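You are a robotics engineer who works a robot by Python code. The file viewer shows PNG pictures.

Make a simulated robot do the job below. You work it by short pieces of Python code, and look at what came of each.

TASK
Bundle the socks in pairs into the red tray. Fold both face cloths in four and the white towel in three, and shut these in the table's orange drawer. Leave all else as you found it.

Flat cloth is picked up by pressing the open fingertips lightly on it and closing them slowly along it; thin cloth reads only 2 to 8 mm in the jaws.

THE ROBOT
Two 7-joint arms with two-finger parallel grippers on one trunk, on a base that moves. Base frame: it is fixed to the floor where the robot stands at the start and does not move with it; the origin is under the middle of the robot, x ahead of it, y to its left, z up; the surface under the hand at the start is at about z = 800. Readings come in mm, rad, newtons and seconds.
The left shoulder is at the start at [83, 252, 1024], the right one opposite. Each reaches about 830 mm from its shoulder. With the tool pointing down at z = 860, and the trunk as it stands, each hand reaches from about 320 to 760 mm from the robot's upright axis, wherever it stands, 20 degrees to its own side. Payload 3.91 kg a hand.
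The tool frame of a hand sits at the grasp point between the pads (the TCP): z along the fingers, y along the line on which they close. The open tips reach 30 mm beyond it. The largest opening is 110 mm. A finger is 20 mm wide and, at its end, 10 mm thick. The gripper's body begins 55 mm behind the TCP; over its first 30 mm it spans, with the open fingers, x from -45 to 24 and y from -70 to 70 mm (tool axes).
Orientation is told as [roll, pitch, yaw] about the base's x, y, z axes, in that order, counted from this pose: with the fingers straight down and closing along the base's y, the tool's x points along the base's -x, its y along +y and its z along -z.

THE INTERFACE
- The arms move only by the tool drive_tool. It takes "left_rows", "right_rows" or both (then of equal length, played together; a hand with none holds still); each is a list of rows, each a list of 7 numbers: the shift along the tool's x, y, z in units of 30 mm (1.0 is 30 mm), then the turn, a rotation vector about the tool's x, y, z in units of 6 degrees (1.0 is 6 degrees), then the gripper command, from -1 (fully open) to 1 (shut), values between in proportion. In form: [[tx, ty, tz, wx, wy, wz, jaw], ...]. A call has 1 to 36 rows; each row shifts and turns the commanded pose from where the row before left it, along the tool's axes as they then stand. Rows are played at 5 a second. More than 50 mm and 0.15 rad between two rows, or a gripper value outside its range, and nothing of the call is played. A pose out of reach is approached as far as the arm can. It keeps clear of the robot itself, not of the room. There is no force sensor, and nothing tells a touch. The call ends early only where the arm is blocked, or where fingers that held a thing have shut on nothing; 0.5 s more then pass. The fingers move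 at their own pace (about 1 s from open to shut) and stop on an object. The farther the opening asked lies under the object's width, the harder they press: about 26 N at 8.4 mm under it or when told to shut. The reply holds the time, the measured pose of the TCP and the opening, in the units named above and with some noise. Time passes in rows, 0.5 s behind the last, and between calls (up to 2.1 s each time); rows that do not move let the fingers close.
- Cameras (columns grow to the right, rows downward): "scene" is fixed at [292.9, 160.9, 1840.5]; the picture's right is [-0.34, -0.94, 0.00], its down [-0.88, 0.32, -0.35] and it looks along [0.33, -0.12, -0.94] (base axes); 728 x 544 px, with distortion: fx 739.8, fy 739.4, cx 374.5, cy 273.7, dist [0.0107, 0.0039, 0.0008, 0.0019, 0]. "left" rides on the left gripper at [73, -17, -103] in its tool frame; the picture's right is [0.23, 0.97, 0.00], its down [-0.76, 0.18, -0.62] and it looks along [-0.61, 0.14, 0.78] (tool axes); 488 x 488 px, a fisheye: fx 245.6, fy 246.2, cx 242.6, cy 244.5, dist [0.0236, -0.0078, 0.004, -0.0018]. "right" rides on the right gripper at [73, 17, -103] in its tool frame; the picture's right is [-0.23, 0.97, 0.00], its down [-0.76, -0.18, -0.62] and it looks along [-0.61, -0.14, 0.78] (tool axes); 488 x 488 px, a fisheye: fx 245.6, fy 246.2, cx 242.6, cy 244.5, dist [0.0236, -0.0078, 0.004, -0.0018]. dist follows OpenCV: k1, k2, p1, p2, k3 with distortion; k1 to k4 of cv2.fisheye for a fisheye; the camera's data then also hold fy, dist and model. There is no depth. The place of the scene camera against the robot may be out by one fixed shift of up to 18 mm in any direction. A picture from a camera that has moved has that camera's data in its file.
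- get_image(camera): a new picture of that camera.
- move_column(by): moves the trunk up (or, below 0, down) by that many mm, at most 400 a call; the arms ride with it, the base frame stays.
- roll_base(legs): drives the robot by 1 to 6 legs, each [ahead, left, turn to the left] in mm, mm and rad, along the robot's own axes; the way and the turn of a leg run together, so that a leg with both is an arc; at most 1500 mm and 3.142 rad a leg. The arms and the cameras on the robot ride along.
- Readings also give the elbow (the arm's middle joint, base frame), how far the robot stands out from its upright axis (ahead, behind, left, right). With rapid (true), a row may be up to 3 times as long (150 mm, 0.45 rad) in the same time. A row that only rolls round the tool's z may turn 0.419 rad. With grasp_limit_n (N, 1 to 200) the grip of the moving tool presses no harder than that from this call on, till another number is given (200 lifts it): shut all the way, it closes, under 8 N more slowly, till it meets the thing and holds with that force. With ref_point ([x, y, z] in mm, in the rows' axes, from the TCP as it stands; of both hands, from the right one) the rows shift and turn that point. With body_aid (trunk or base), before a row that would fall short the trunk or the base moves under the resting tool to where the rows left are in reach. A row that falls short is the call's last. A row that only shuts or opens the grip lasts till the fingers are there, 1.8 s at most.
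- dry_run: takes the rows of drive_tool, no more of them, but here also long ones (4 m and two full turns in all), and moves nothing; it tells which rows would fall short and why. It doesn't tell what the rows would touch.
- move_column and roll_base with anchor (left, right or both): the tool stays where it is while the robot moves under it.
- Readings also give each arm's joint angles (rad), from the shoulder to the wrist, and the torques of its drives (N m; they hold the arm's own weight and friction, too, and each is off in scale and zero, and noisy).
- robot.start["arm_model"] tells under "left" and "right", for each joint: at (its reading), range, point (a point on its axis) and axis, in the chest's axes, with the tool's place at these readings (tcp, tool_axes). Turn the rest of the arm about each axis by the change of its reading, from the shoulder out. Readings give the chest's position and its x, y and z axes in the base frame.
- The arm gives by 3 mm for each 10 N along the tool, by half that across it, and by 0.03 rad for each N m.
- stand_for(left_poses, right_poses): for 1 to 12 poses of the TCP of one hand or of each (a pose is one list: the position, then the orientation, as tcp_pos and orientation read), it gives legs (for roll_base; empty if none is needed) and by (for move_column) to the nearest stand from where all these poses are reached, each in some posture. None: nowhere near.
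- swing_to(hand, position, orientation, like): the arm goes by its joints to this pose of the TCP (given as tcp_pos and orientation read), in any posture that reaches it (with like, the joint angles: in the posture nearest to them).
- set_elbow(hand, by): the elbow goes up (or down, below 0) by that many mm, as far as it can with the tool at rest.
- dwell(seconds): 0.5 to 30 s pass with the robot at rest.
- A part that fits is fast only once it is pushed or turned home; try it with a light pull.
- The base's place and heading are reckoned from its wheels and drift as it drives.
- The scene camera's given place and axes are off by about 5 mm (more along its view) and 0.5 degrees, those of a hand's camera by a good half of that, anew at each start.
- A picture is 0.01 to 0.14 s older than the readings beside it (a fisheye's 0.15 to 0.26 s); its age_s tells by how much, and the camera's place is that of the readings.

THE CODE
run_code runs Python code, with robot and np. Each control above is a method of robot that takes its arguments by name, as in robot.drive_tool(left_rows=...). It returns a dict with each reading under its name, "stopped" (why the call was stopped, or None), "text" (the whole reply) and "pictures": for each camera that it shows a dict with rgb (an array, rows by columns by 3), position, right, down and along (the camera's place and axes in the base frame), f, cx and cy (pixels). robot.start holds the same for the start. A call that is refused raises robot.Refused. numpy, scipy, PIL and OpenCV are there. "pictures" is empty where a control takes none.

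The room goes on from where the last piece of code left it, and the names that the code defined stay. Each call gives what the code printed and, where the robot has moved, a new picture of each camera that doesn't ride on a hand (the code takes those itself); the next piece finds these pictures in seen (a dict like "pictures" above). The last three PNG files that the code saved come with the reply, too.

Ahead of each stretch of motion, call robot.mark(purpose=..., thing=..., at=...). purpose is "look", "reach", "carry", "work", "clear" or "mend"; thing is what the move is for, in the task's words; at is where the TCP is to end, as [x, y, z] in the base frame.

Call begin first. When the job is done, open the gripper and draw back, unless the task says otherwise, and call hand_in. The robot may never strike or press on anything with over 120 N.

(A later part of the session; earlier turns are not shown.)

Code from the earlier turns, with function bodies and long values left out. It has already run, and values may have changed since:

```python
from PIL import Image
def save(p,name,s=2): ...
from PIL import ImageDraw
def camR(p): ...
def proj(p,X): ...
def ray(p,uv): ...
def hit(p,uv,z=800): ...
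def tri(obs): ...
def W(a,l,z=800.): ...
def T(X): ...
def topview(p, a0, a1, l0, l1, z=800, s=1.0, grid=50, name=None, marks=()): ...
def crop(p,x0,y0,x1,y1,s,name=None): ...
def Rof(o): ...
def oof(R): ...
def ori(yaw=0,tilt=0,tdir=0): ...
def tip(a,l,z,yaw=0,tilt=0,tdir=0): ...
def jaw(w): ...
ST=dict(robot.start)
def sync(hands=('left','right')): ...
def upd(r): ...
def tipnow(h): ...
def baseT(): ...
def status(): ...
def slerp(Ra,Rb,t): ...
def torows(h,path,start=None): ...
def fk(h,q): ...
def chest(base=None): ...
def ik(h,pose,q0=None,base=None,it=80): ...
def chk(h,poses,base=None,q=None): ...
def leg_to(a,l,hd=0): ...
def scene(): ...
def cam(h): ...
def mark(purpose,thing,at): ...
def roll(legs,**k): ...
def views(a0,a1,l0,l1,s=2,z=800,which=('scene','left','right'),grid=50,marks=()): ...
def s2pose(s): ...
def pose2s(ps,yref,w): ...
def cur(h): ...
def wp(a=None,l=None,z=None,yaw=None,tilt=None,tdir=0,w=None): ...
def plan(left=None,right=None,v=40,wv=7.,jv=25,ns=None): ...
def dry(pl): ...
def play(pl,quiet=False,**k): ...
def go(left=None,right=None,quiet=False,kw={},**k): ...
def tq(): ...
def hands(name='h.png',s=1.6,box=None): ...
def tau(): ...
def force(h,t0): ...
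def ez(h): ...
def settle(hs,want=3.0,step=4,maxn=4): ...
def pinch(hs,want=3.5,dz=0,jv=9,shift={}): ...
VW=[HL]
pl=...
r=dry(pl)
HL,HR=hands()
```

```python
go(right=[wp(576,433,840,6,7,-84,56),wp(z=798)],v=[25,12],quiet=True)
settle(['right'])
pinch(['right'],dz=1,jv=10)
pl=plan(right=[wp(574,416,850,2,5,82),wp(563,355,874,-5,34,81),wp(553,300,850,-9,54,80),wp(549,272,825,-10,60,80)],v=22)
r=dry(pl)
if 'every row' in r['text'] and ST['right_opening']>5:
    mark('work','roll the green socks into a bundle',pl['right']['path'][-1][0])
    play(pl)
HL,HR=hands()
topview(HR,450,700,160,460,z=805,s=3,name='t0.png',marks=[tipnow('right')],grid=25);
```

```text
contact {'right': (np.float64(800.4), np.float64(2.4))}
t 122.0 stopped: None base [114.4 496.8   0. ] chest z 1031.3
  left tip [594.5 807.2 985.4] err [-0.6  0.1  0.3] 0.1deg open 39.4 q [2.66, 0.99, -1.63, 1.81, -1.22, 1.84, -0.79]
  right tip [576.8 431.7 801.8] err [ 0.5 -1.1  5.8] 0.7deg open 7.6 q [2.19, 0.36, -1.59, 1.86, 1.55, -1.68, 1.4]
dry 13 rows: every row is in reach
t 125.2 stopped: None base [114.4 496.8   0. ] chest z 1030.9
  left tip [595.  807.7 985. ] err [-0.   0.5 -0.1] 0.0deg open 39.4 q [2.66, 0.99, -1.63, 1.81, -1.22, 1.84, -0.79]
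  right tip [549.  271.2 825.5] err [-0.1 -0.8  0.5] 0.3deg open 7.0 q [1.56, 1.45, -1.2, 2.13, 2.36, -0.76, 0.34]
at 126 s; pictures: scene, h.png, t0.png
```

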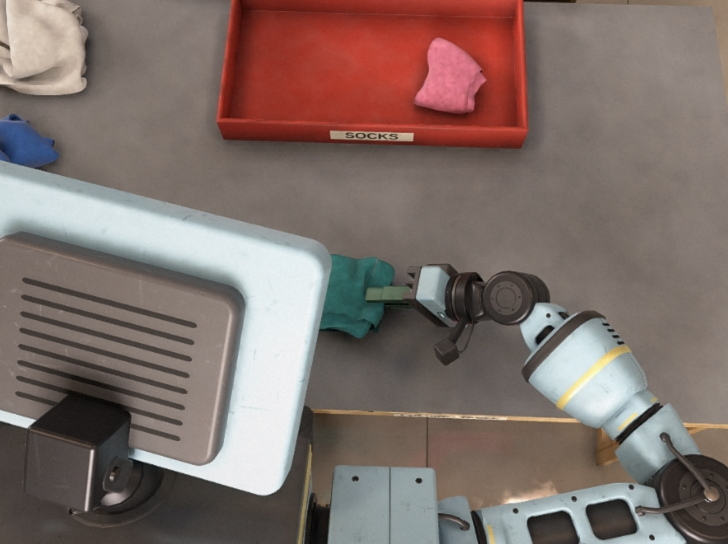

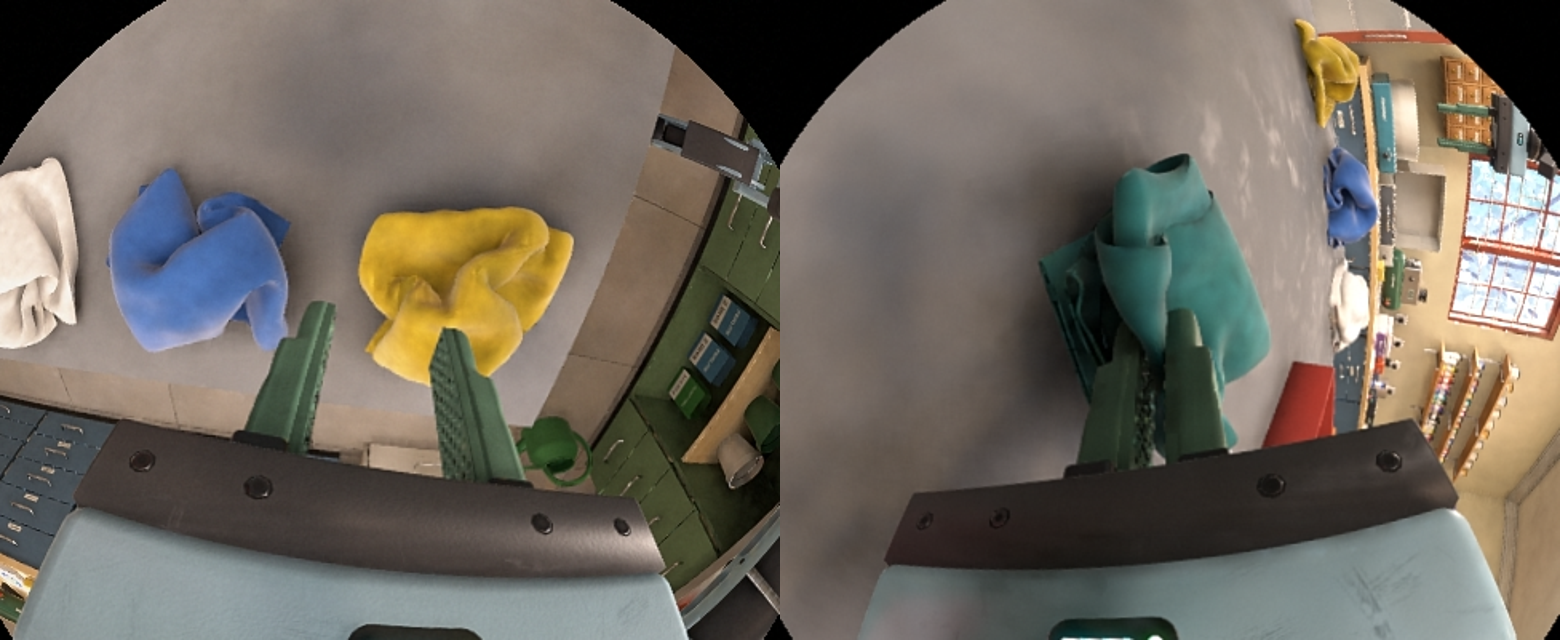

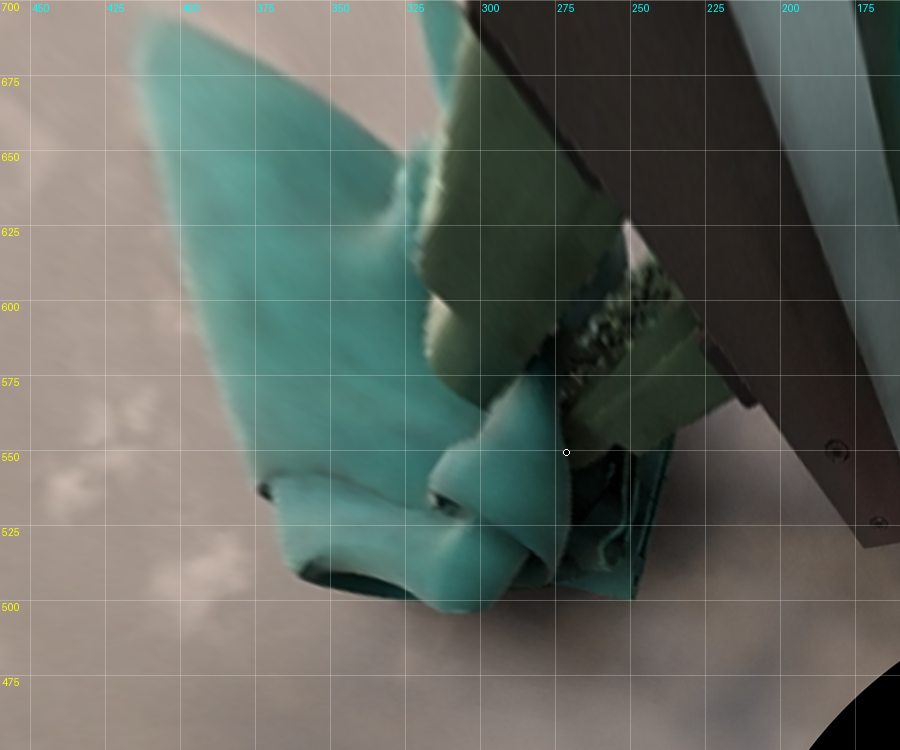

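```python
mark('reach','green bundle',W(555,298,830))
go(right=[wp(548,268,832,w=24),wp(542,234,868,-8,48,80,w=40),wp(555,272,915,35,14,80,w=90),wp(556,298,885,78,0,w=110)],v=[8,22,30,25],jv=[10,20,25,25],wv=8)
HL,HR=hands()
topview(HR,450,700,160,460,z=815,s=3,name='t0.png',marks=[tipnow('right')],grid=25);
```

```text
t 129.9 stopped: None base [114.4 496.8   0. ] chest z 1031.6
  left tip [594.9 807.7 984.9] err [-0.1  0.5 -0.2] 0.0deg open 39.4 q [2.65, 0.99, -1.63, 1.81, -1.23, 1.84, -0.79]
  right tip [556.5 298.2 885.2] err [0.3 0.3 0.2] 0.3deg open 108.0 q [2.21, 0.83, -1.33, 2.1, 1.72, -1.78, -0.07]
at 130 s; pictures: scene, h.png, t0.png
```

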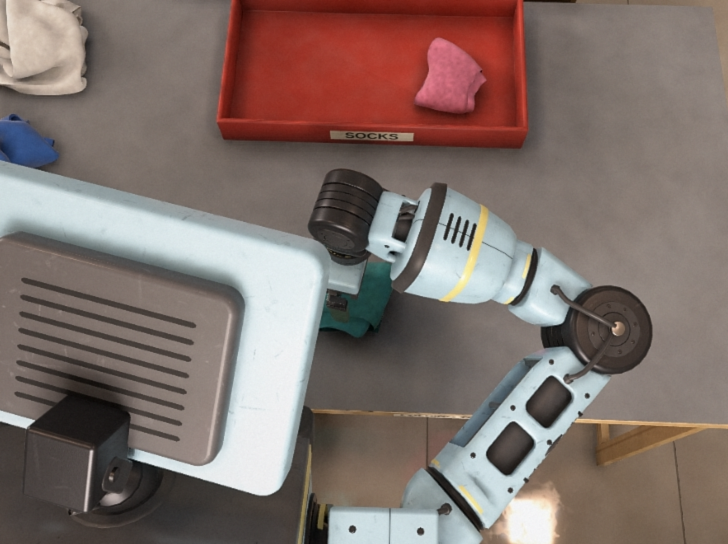

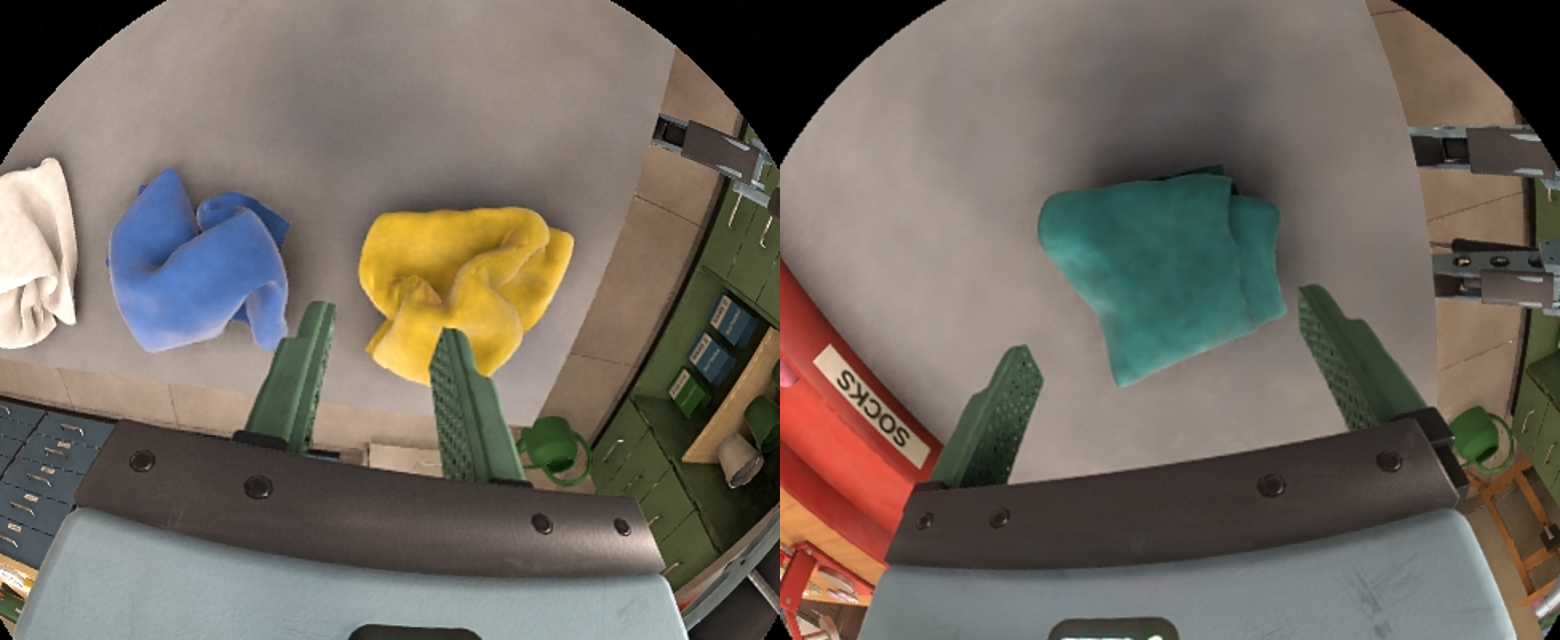

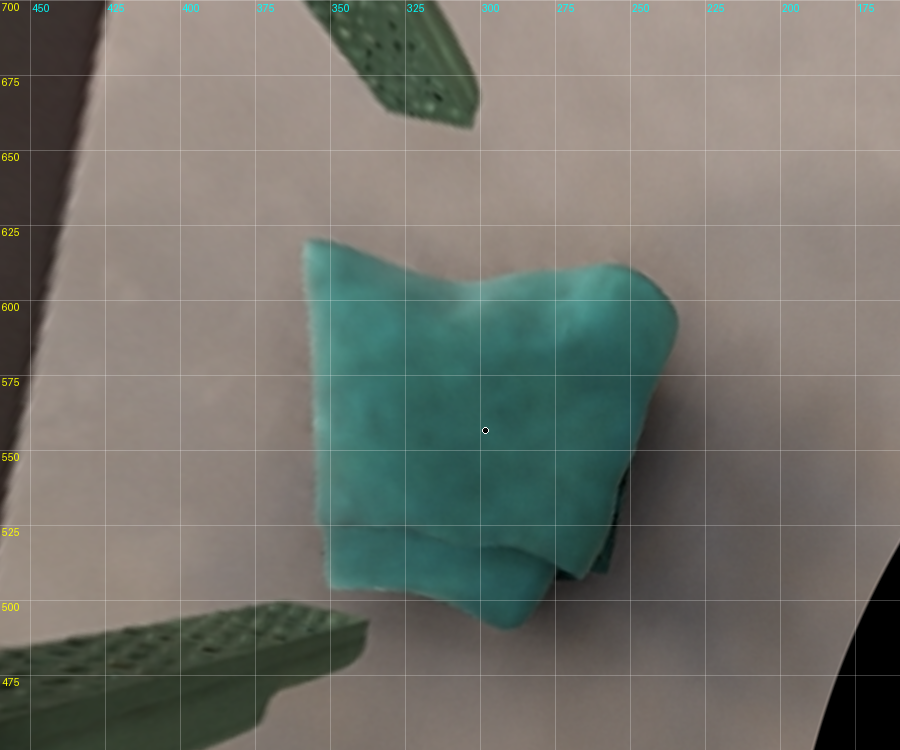

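```python
go(right=[wp(553,308,845,82),wp(553,308,795)],v=[25,16],quiet=True)
settle(['right'])
pinch(['right'],want=2,jv=14)
pl=plan(right=[wp(565,310,865,92),wp(700,335,925,135,4,8),wp(850,352,912,165,18,8),wp(915,360,868,172,28,8),wp(922,361,812,172,28,8)],v=[30,40,40,28,18])
r=dry(pl)
if 'every row' in r['text'] and ST['right_opening']>10:
    mark('carry','green bundle to the red tray',pl['right']['path'][-1][0])
    play(pl)
HL,HR=hands()
```

```text
contact {'right': (np.float64(796.1), np.float64(3.1))}
t 136.0 stopped: None base [114.4 496.8   0. ] chest z 1032.4
  left tip [594.7 807.6 985.2] err [-0.4  0.5  0.1] 0.1deg open 39.4 q [2.65, 0.99, -1.63, 1.81, -1.23, 1.84, -0.79]
  right tip [552.7 308.3 796.1] err [-0.1  0.4  2. ] 0.4deg open 17.6 q [2.05, 0.83, -1.44, 2.14, 1.52, -1.65, -0.13]
dry 20 rows: every row is in reach
t 140.6 stopped: None base [114.4 496.8   0. ] chest z 1031.9
  left tip [595.1 807.7 985.1] err [-0.   0.5  0. ] 0.1deg open 39.4 q [2.65, 0.99, -1.63, 1.81, -1.23, 1.84, -0.79]
  right tip [922.5 360.8 813.2] err [ 0.5 -0.2  1.2] 0.3deg open 15.4 q [2.11, 0.12, -1.42, 0.6, 1.25, -1.14, -2.5]
at 141 s; pictures: scene, h.png
```

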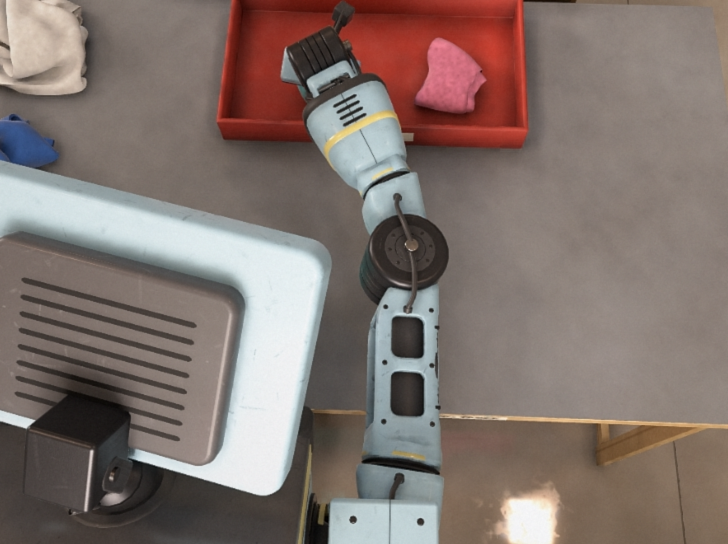

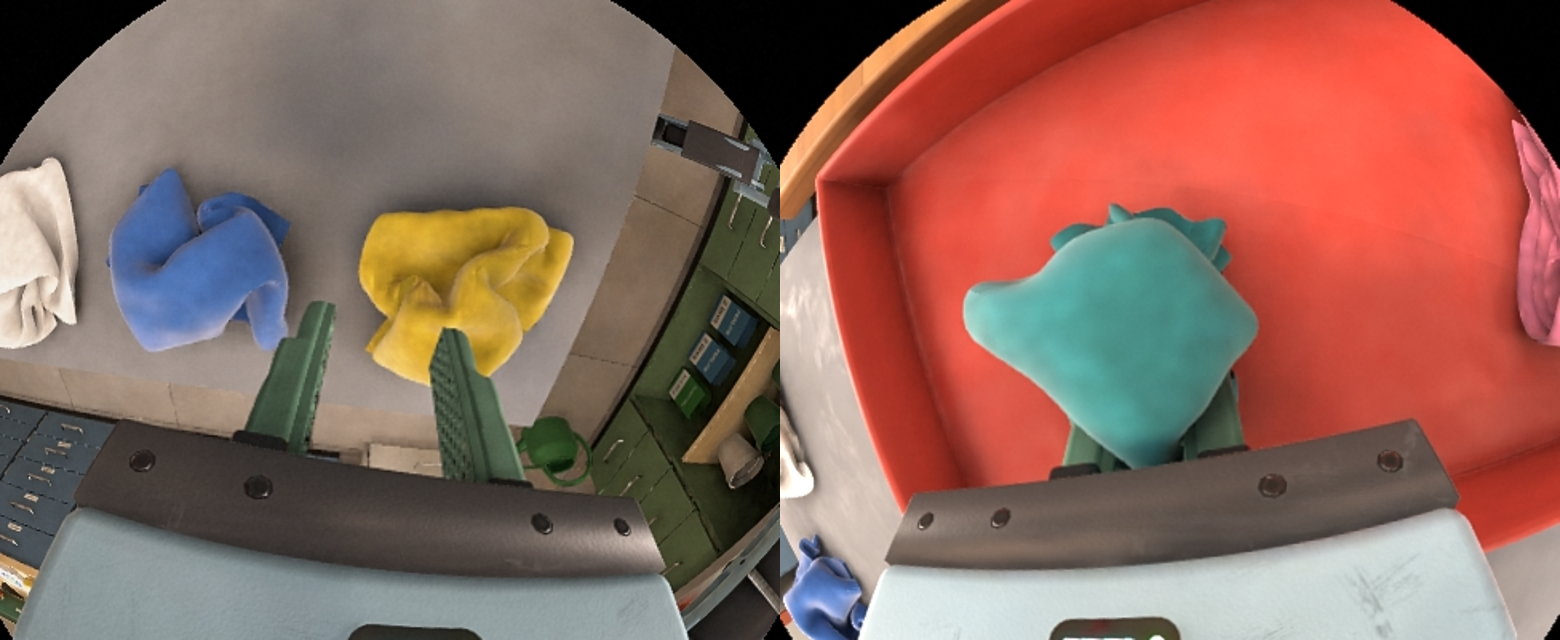

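```python
mark('clear','green bundle',W(640,380,1010))
go(right=[wp(922,361,812,w=60),wp(921,361,816,w=100),wp(892,358,890,166,24,8,w=100),wp(760,365,965,125,6,8,w=70),wp(640,380,980,90,0,w=40)],v=[10,10,28,40,40],jv=14)
HL,HR=hands()
topview(HL,380,920,700,1060,z=815,s=2.2,name='t0.png',grid=50)
crop(HL,40,80,380,260,4.5,'t1.png');
```

```text
t 146.3 stopped: None base [114.4 496.8   0. ] chest z 1031.1
  left tip [595.  807.6 985.2] err [-0.1  0.4  0.1] 0.1deg open 39.4 q [2.66, 0.99, -1.63, 1.81, -1.22, 1.84, -0.79]
  right tip [639.9 379.3 980.8] err [-0.1 -0.6  0.8] 0.3deg open 40.2 q [2.51, 0.47, -1.49, 1.57, 1.87, -1.8, -0.42]
at 146 s; pictures: scene, h.png, t0.png, t1.png
```

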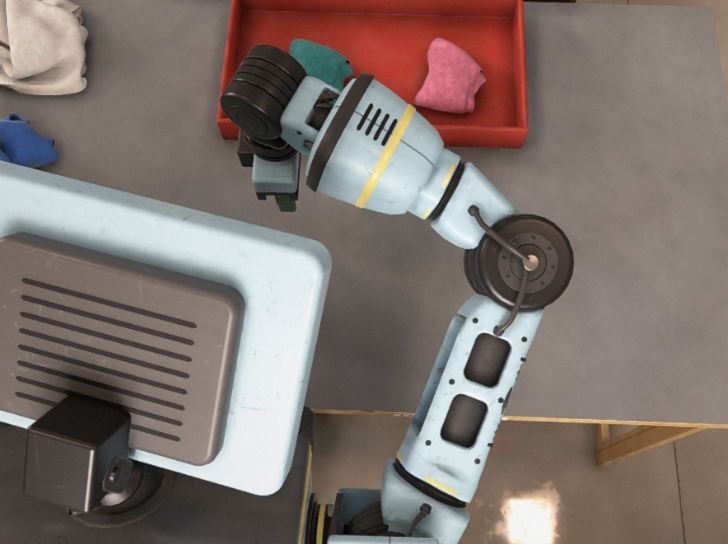

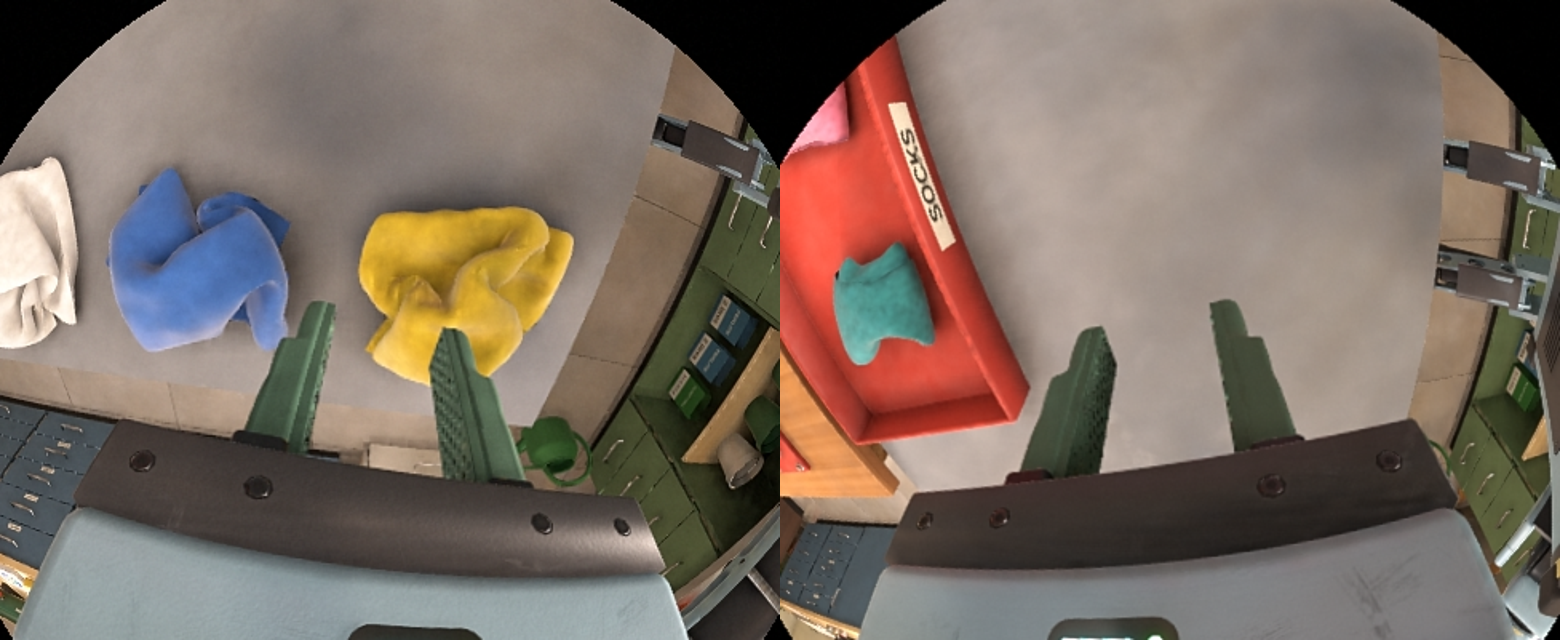

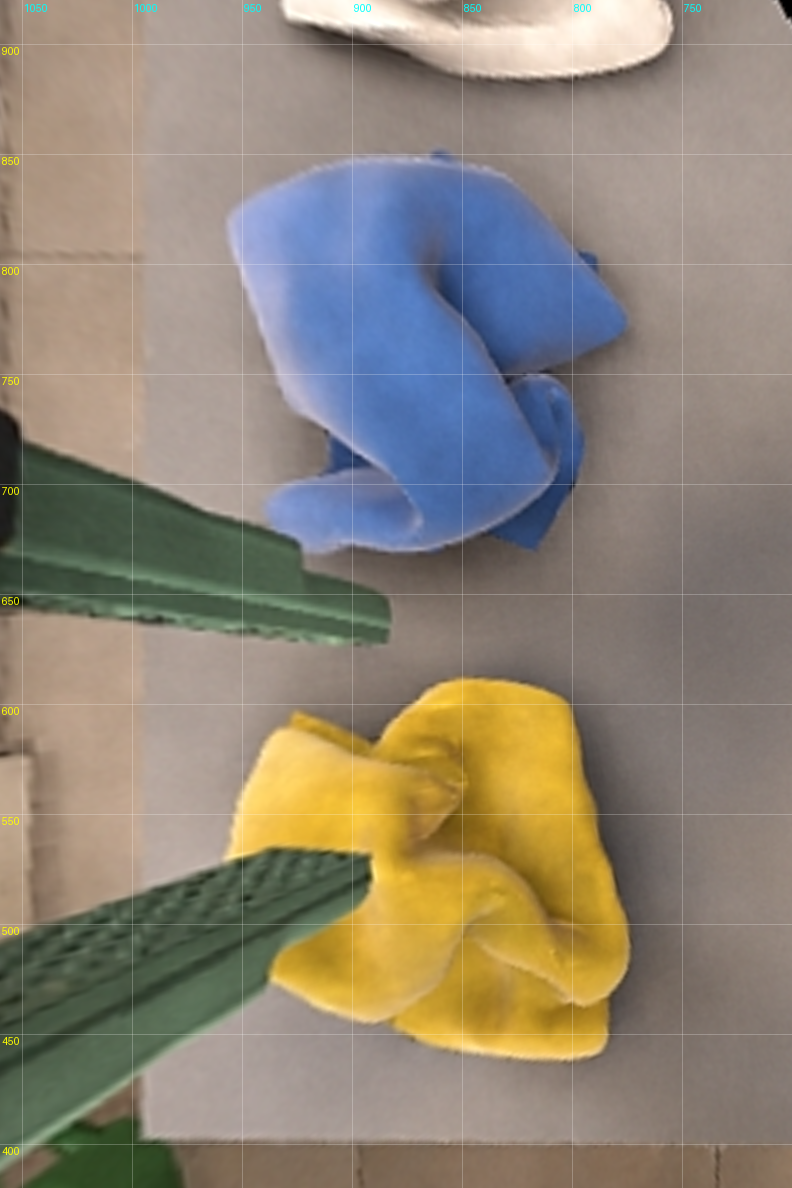

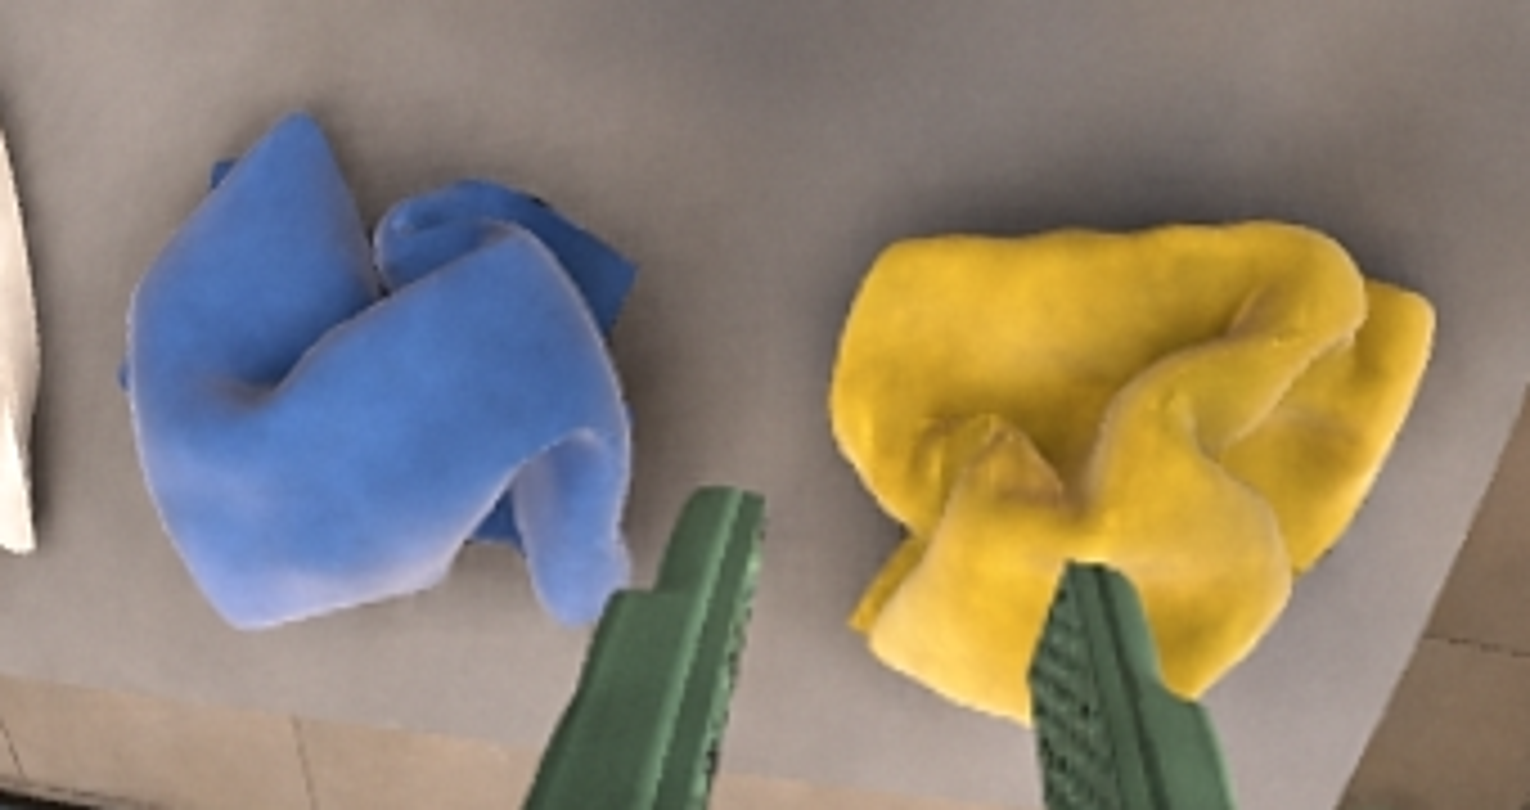

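```python
VW.append(HL)
pl=plan(left=[wp(635,808,925,45,12,19,w=44),wp(652,812,858,19,25,19,w=44)],v=[30,22],wv=7)
r=dry(pl)
if 'every row' in r['text']:
    mark('reach','corner of the blue face cloth',W(672,818,828))
    play(pl)
HL=cam('left'); VW.append(HL)
crop(HL,60,60,430,320,4,'t1.png')
topview(HL,600,800,720,940,z=804,s=4,name='t0.png',grid=25,marks=[tipnow('left')]);
```

```text
dry 11 rows: every row is in reach
t 148.9 stopped: None base [114.4 496.8   0. ] chest z 1031.6
  left tip [651.5 812.4 857.9] err [-0.5  0.4 -0.1] 0.3deg open 42.4 q [2.41, 1.08, -1.73, 2.11, -1.88, 1.46, -1.77]
  right tip [640.3 379.5 980.7] err [ 0.3 -0.4  0.7] 0.3deg open 40.2 q [2.51, 0.47, -1.49, 1.57, 1.87, -1.8, -0.43]
at 149 s; pictures: scene, t1.png, t0.png
```

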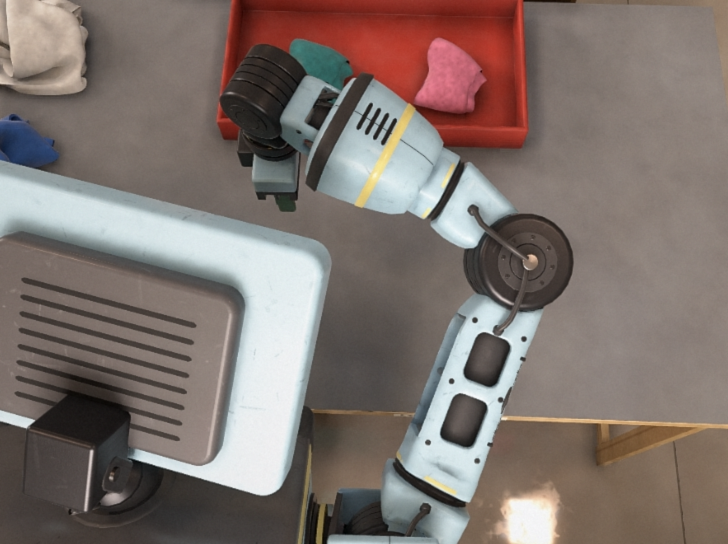

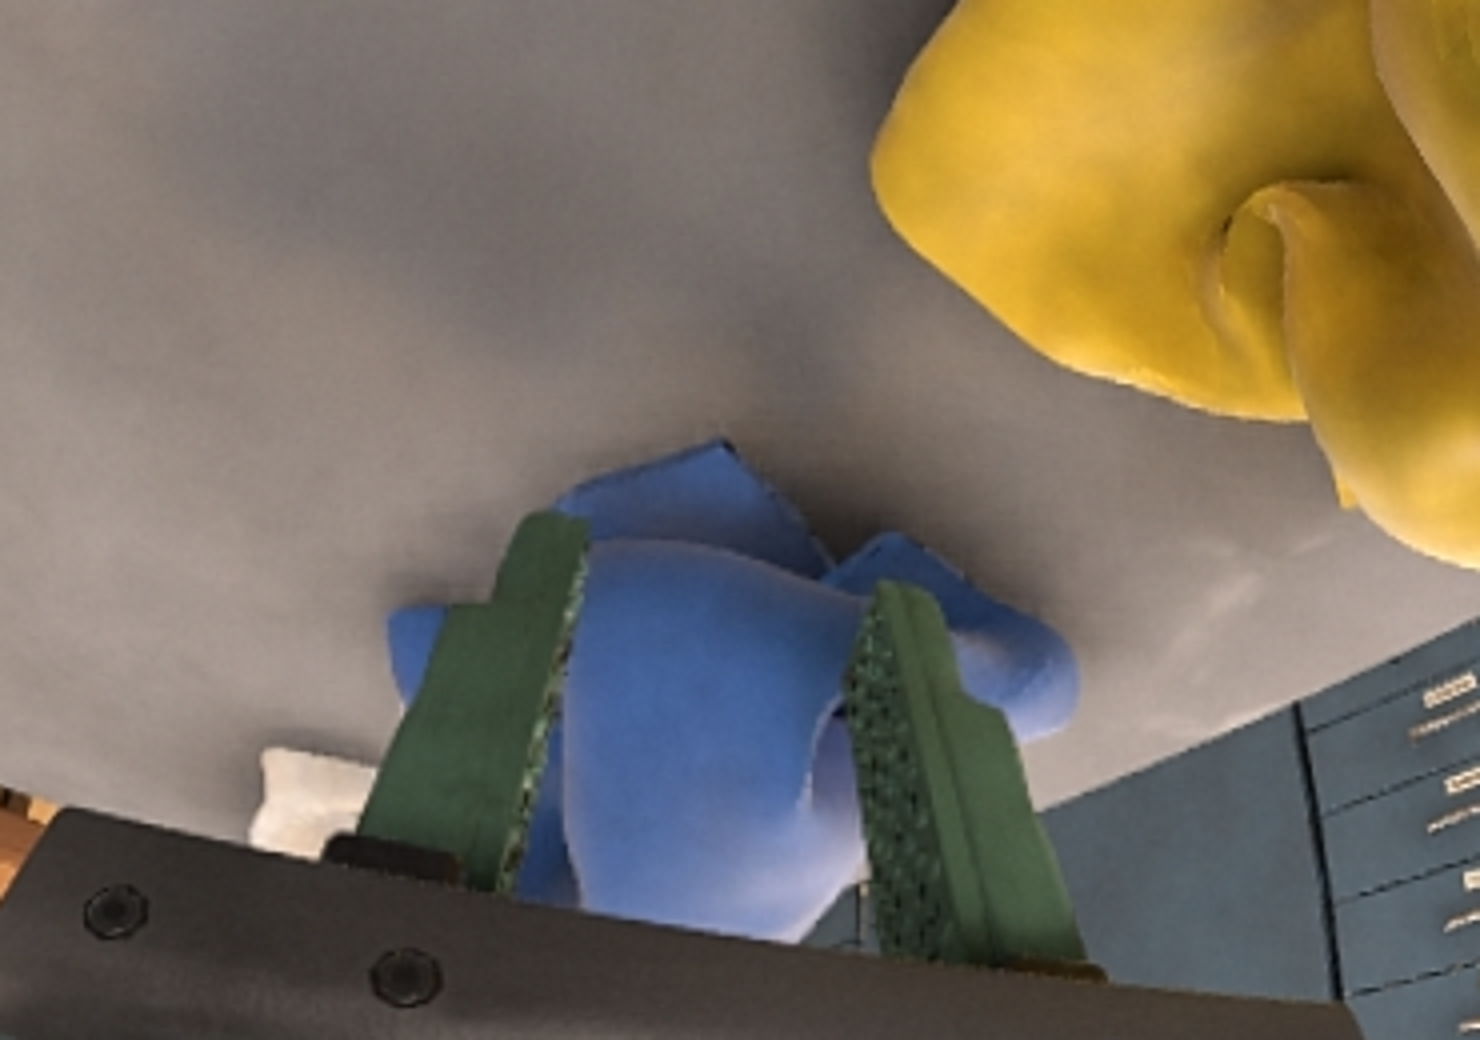

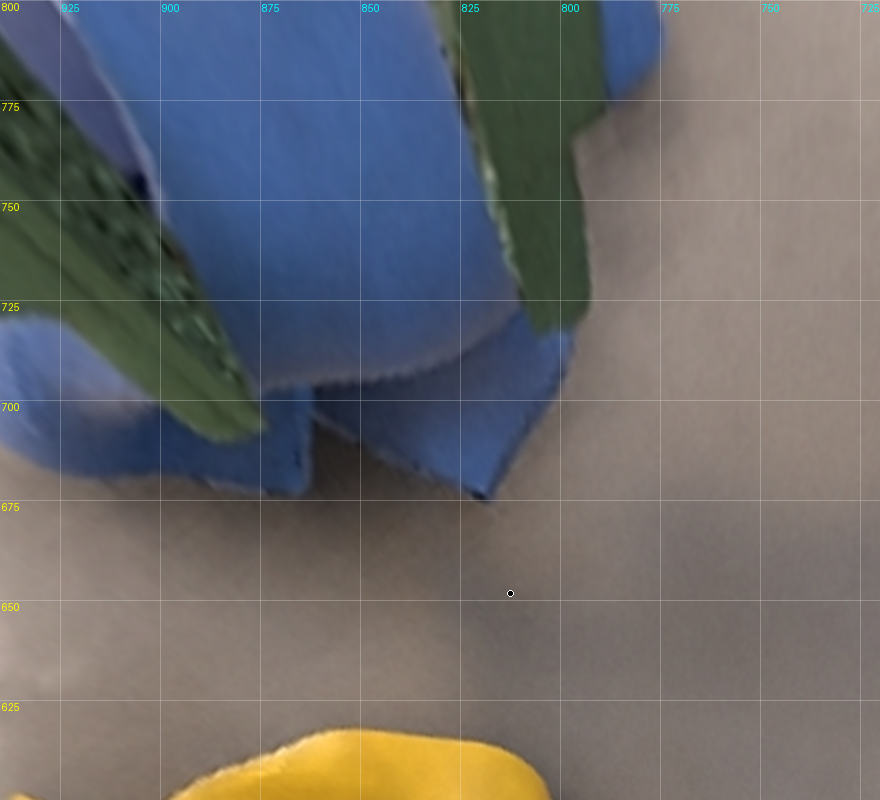

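```python
pl=plan(left=[wp(668,815,828,22,40,22,w=44),wp(695,826,807,22,42,22)],v=[14,12])
r=dry(pl)
if 'every row' in r['text']:
    play(pl,quiet=True); settle(['left'],want=2.5,step=3)
HL=cam('left')
crop(HL,110,110,380,320,4,'t1.png');
```

```text
dry 6 rows: every row is in reach
contact {'left': (np.float64(810.4), np.float64(3.4))}
at 151 s; pictures: scene, t1.png
```

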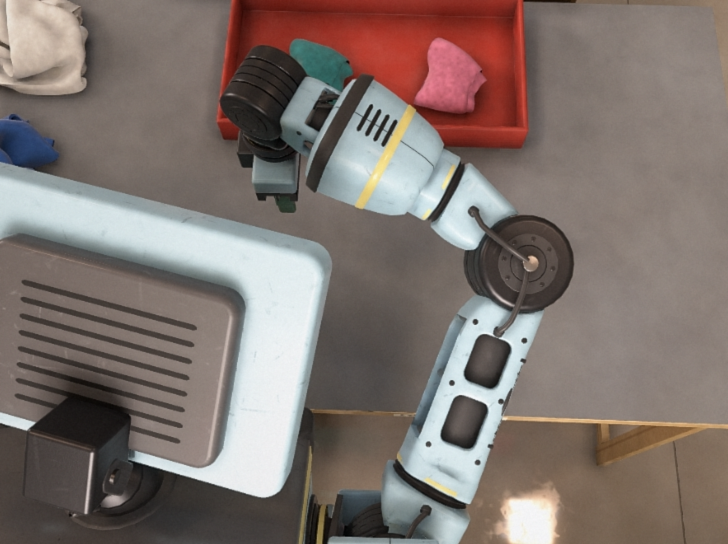

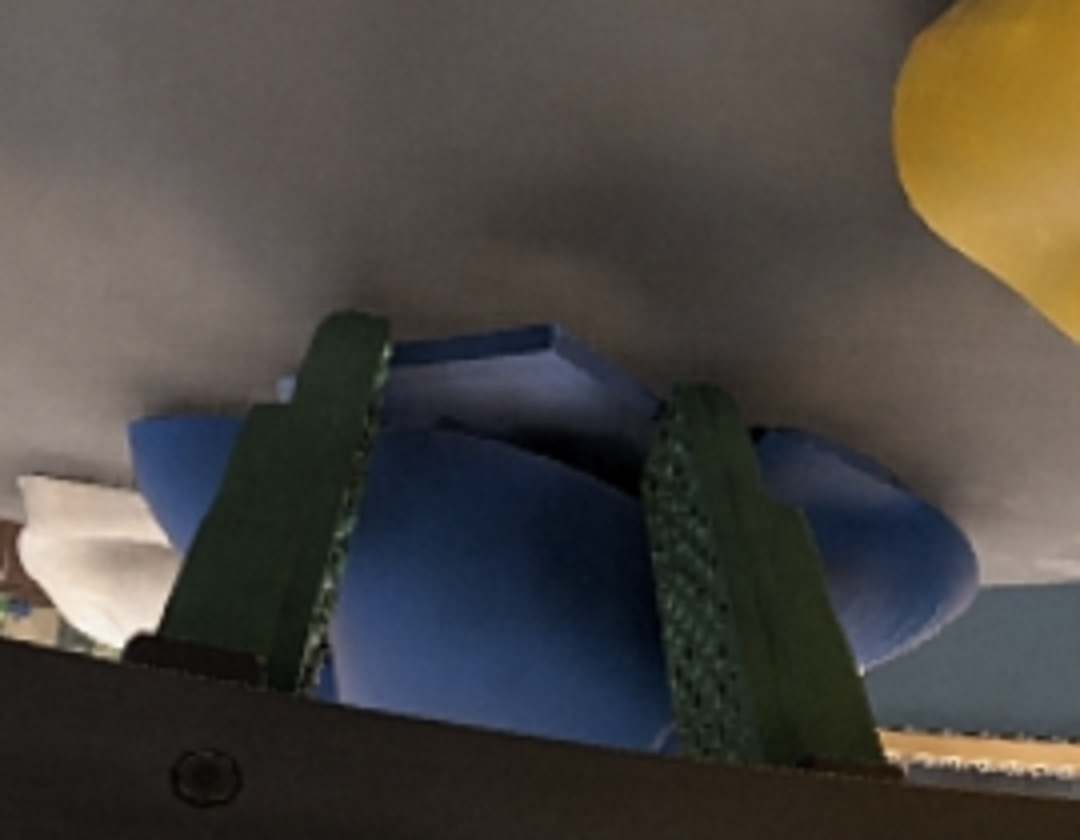

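```python
pinch(['left'],want=2.5,jv=8)
HL=cam('left')
crop(HL,110,110,380,320,4,'t1.png');
```

```text
t 157.8 stopped: None base [114.4 496.8   0. ] chest z 1031.4
  left tip [694.9 823.8 810.4] err [-0.3 -2.   2.4] 0.6deg open 7.0 q [2.29, 1.04, -1.86, 2.13, -2.38, 1.35, -1.51]
  right tip [639.8 379.4 980.8] err [-0.2 -0.5  0.8] 0.3deg open 40.2 q [2.51, 0.47, -1.49, 1.57, 1.87, -1.8, -0.43]
at 158 s; pictures: scene, t1.png
```

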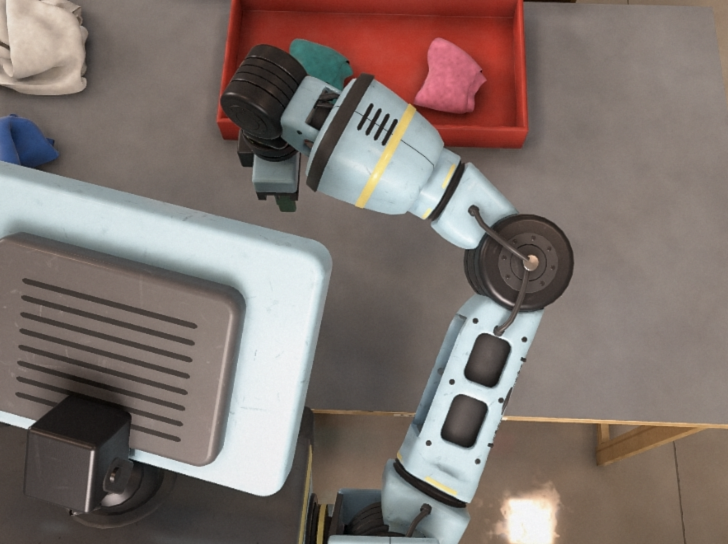

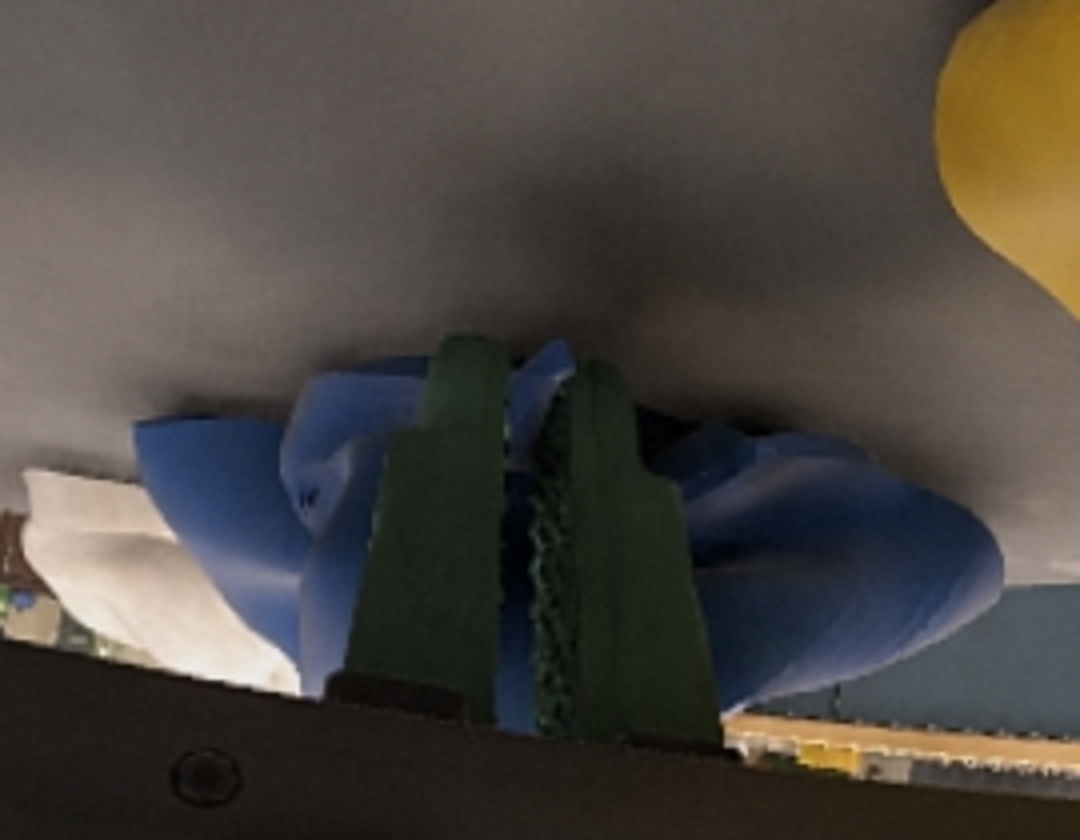

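```python
for t,td in [(20,0),(30,-30),(40,-30),(45,-60),(50,0)]:
    print(t,td); chk('left',[tip(660,700,1000,10,t,td),tip(640,620,1230,0,t,td)])
chk('right',[tip(640,370,960,90,40,90),tip(640,360,950,90,75,90),tip(640,560,950,90,75,90),tip(600,400,950,60,75,60)])
```

```text
20 0
left [ 649.7  700.  1028.2] err 0 0 [2.62, 0.77, -1.57, 1.85, -1.48, 1.62, -1.88]
left [ 629.7  620.  1258.2] err 1 0 [2.94, 0.32, -1.41, 1.16, -1.3, 1.98, -2.22]
30 -30
left [ 647.   707.5 1026. ] err 0 0 [2.58, 0.95, -1.54, 1.97, -1.47, 1.36, -1.9]
left [ 627.   627.5 1256. ] err 0 0 [2.92, 0.5, -1.39, 1.36, -1.23, 1.72, -2.13]
40 -30
left [ 643.3  709.6 1023. ] err 0 0 [2.56, 1.05, -1.54, 2.1, -1.59, 1.19, -1.85]
left [ 623.3  629.6 1253. ] err 0 0 [2.91, 0.61, -1.37, 1.55, -1.3, 1.56, -2.05]
45 -60
left [ 649.4  718.4 1021.2] err 0 0 [2.46, 1.12, -1.51, 1.92, -1.16, 1.06, -2.16]
left [ 629.4  638.4 1251.2] err 0 0 [2.82, 0.7, -1.35, 1.46, -1.02, 1.43, -2.13]
50 0
left [ 637.   700.  1019.3] err 0 0 [2.59, 0.92, -1.6, 2.28, -2.04, 1.46, -1.57]
left [ 617.   620.  1249.3] err 0 0 [2.94, 0.52, -1.38, 1.72, -1.65, 1.72, -1.96]
right [640.  350.7 983. ] err 0 0 [2.19, 0.85, -1.26, 1.76, 2.05, -1.31, -0.63]
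right [640.  331.  957.8] err 0 0 [1.75, 1.0, -1.04, 1.77, 2.48, -0.99, -1.13]
right [640.  531.  957.8] err 0 0 [1.93, 0.58, -1.28, 1.76, 2.17, -0.62, -0.79]
right [585.5 374.9 957.8] err 0 0 [2.14, 1.2, -1.58, 2.37, 1.06, -0.27, 0.49]
at 158 s; pictures: none, as the robot has not moved
```

```python
pl=plan(left=[wp(680,795,870,18,36,15),wp(670,720,1060,8,30,-15),wp(640,630,1235,0,30,-30)],
        right=[wp(640,375,980,90,12,90),wp(640,365,970,90,45,90),wp(640,365,960,90,72,90,w=60)],v=[25,38,38])
r=dry(pl)
if 'every row' in r['text']:
    mark('carry','blue face cloth, hang it by a corner',pl['left']['path'][-1][0])
    play(pl)
def hands(name='h.png',s=1.6,box=None):
    ps=[cam('left'),cam('right')]
    ims=[crop(p,*(box or (0,0,488,400)),s).rotate(180) for p in ps]
    im=Image.new('RGB',(ims[0].width*2,ims[0].height)); im.paste(ims[0],(0,0)); im.paste(ims[1],(ims[0].width,0)); im.save(name); return ps
HL,HR=hands()
```

```text
dry 14 rows: every row is in reach
t 161.1 stopped: None base [114.4 496.8   0. ] chest z 1030.7
  left tip [ 639.   630.  1234.7] err [-1.  -0.2 -0.3] 0.4deg open 4.1 q [2.88, 0.5, -1.3, 1.35, -1.28, 1.79, -2.13]
  right tip [639.7 364.8 960.2] err [-0.3 -0.2  0.2] 0.1deg open 60.5 q [1.8, 0.99, -1.04, 1.78, 2.42, -1.0, -1.04]
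at 161 s; pictures: scene, h.png
```

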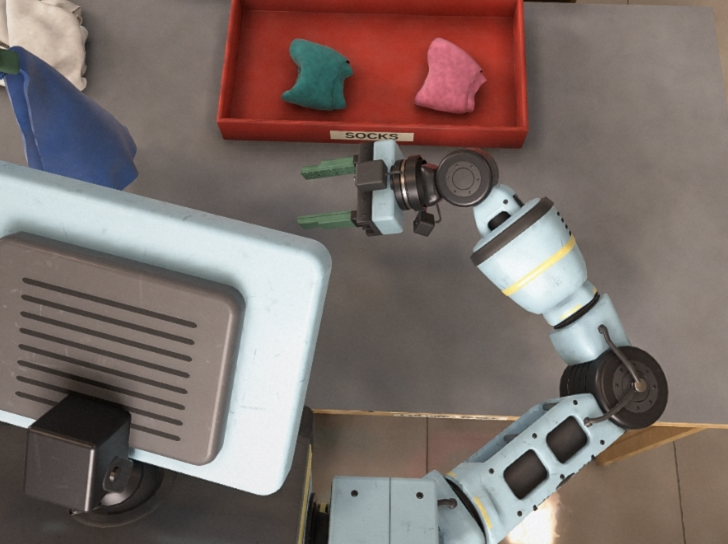

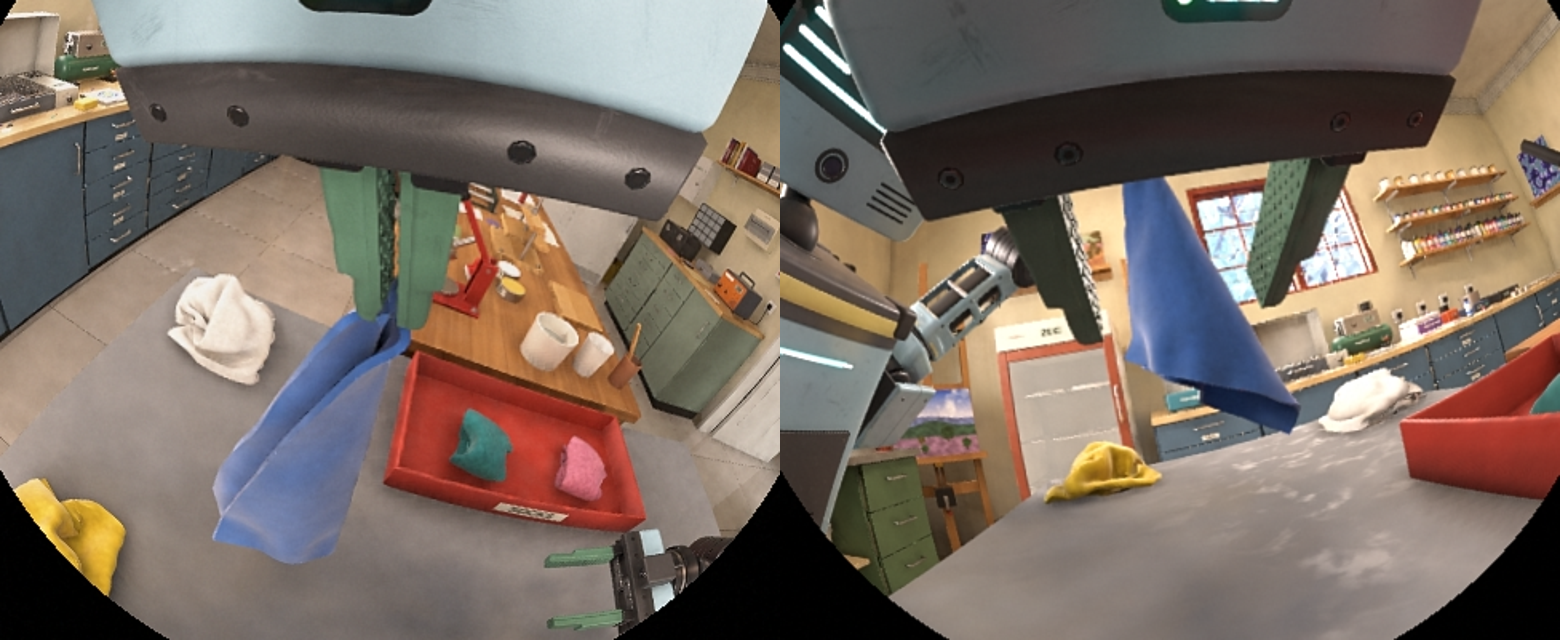

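```python
def zoom(p,x0,y0,x1,y1,s,name,step=20,pts=None):
    im=crop(p,x0,y0,x1,y1,s); d=ImageDraw.Draw(im,'RGBA')
    for x in range(int(np.ceil(x0/step))*step,x1,step):
        X=(x-x0+.5)*s; d.line([(X,0),(X,im.height)],fill=(255,255,255,40)); d.text((X+2,2),str(x),fill=(0,255,255,255))
    for y in range(int(np.ceil(y0/step))*step,y1,step):
        Y=(y-y0+.5)*s; d.line([(0,Y),(im.width,Y)],fill=(255,255,255,40)); d.text((2,Y+2),str(y),fill=(255,255,0,255))
    if pts is not None:
        for u,v in np.asarray(pts).reshape(-1,2):
            X=(u-x0+.5)*s;Y=(v-y0+.5)*s; d.ellipse([X-3,Y-3,X+3,Y+3],outline=(255,255,255,255),fill=(255,0,0,255))
    im.save(name)
HL=cam('left');HR=cam('right');SC=scene()
zoom(HL,220,30,380,230,5,'t0.png'); zoom(HR,140,110,320,310,5,'t1.png'); zoom(SC,0,30,170,220,5,'t2.png')
```

```text
at 164 s; pictures: t0.png, t1.png, t2.png
```

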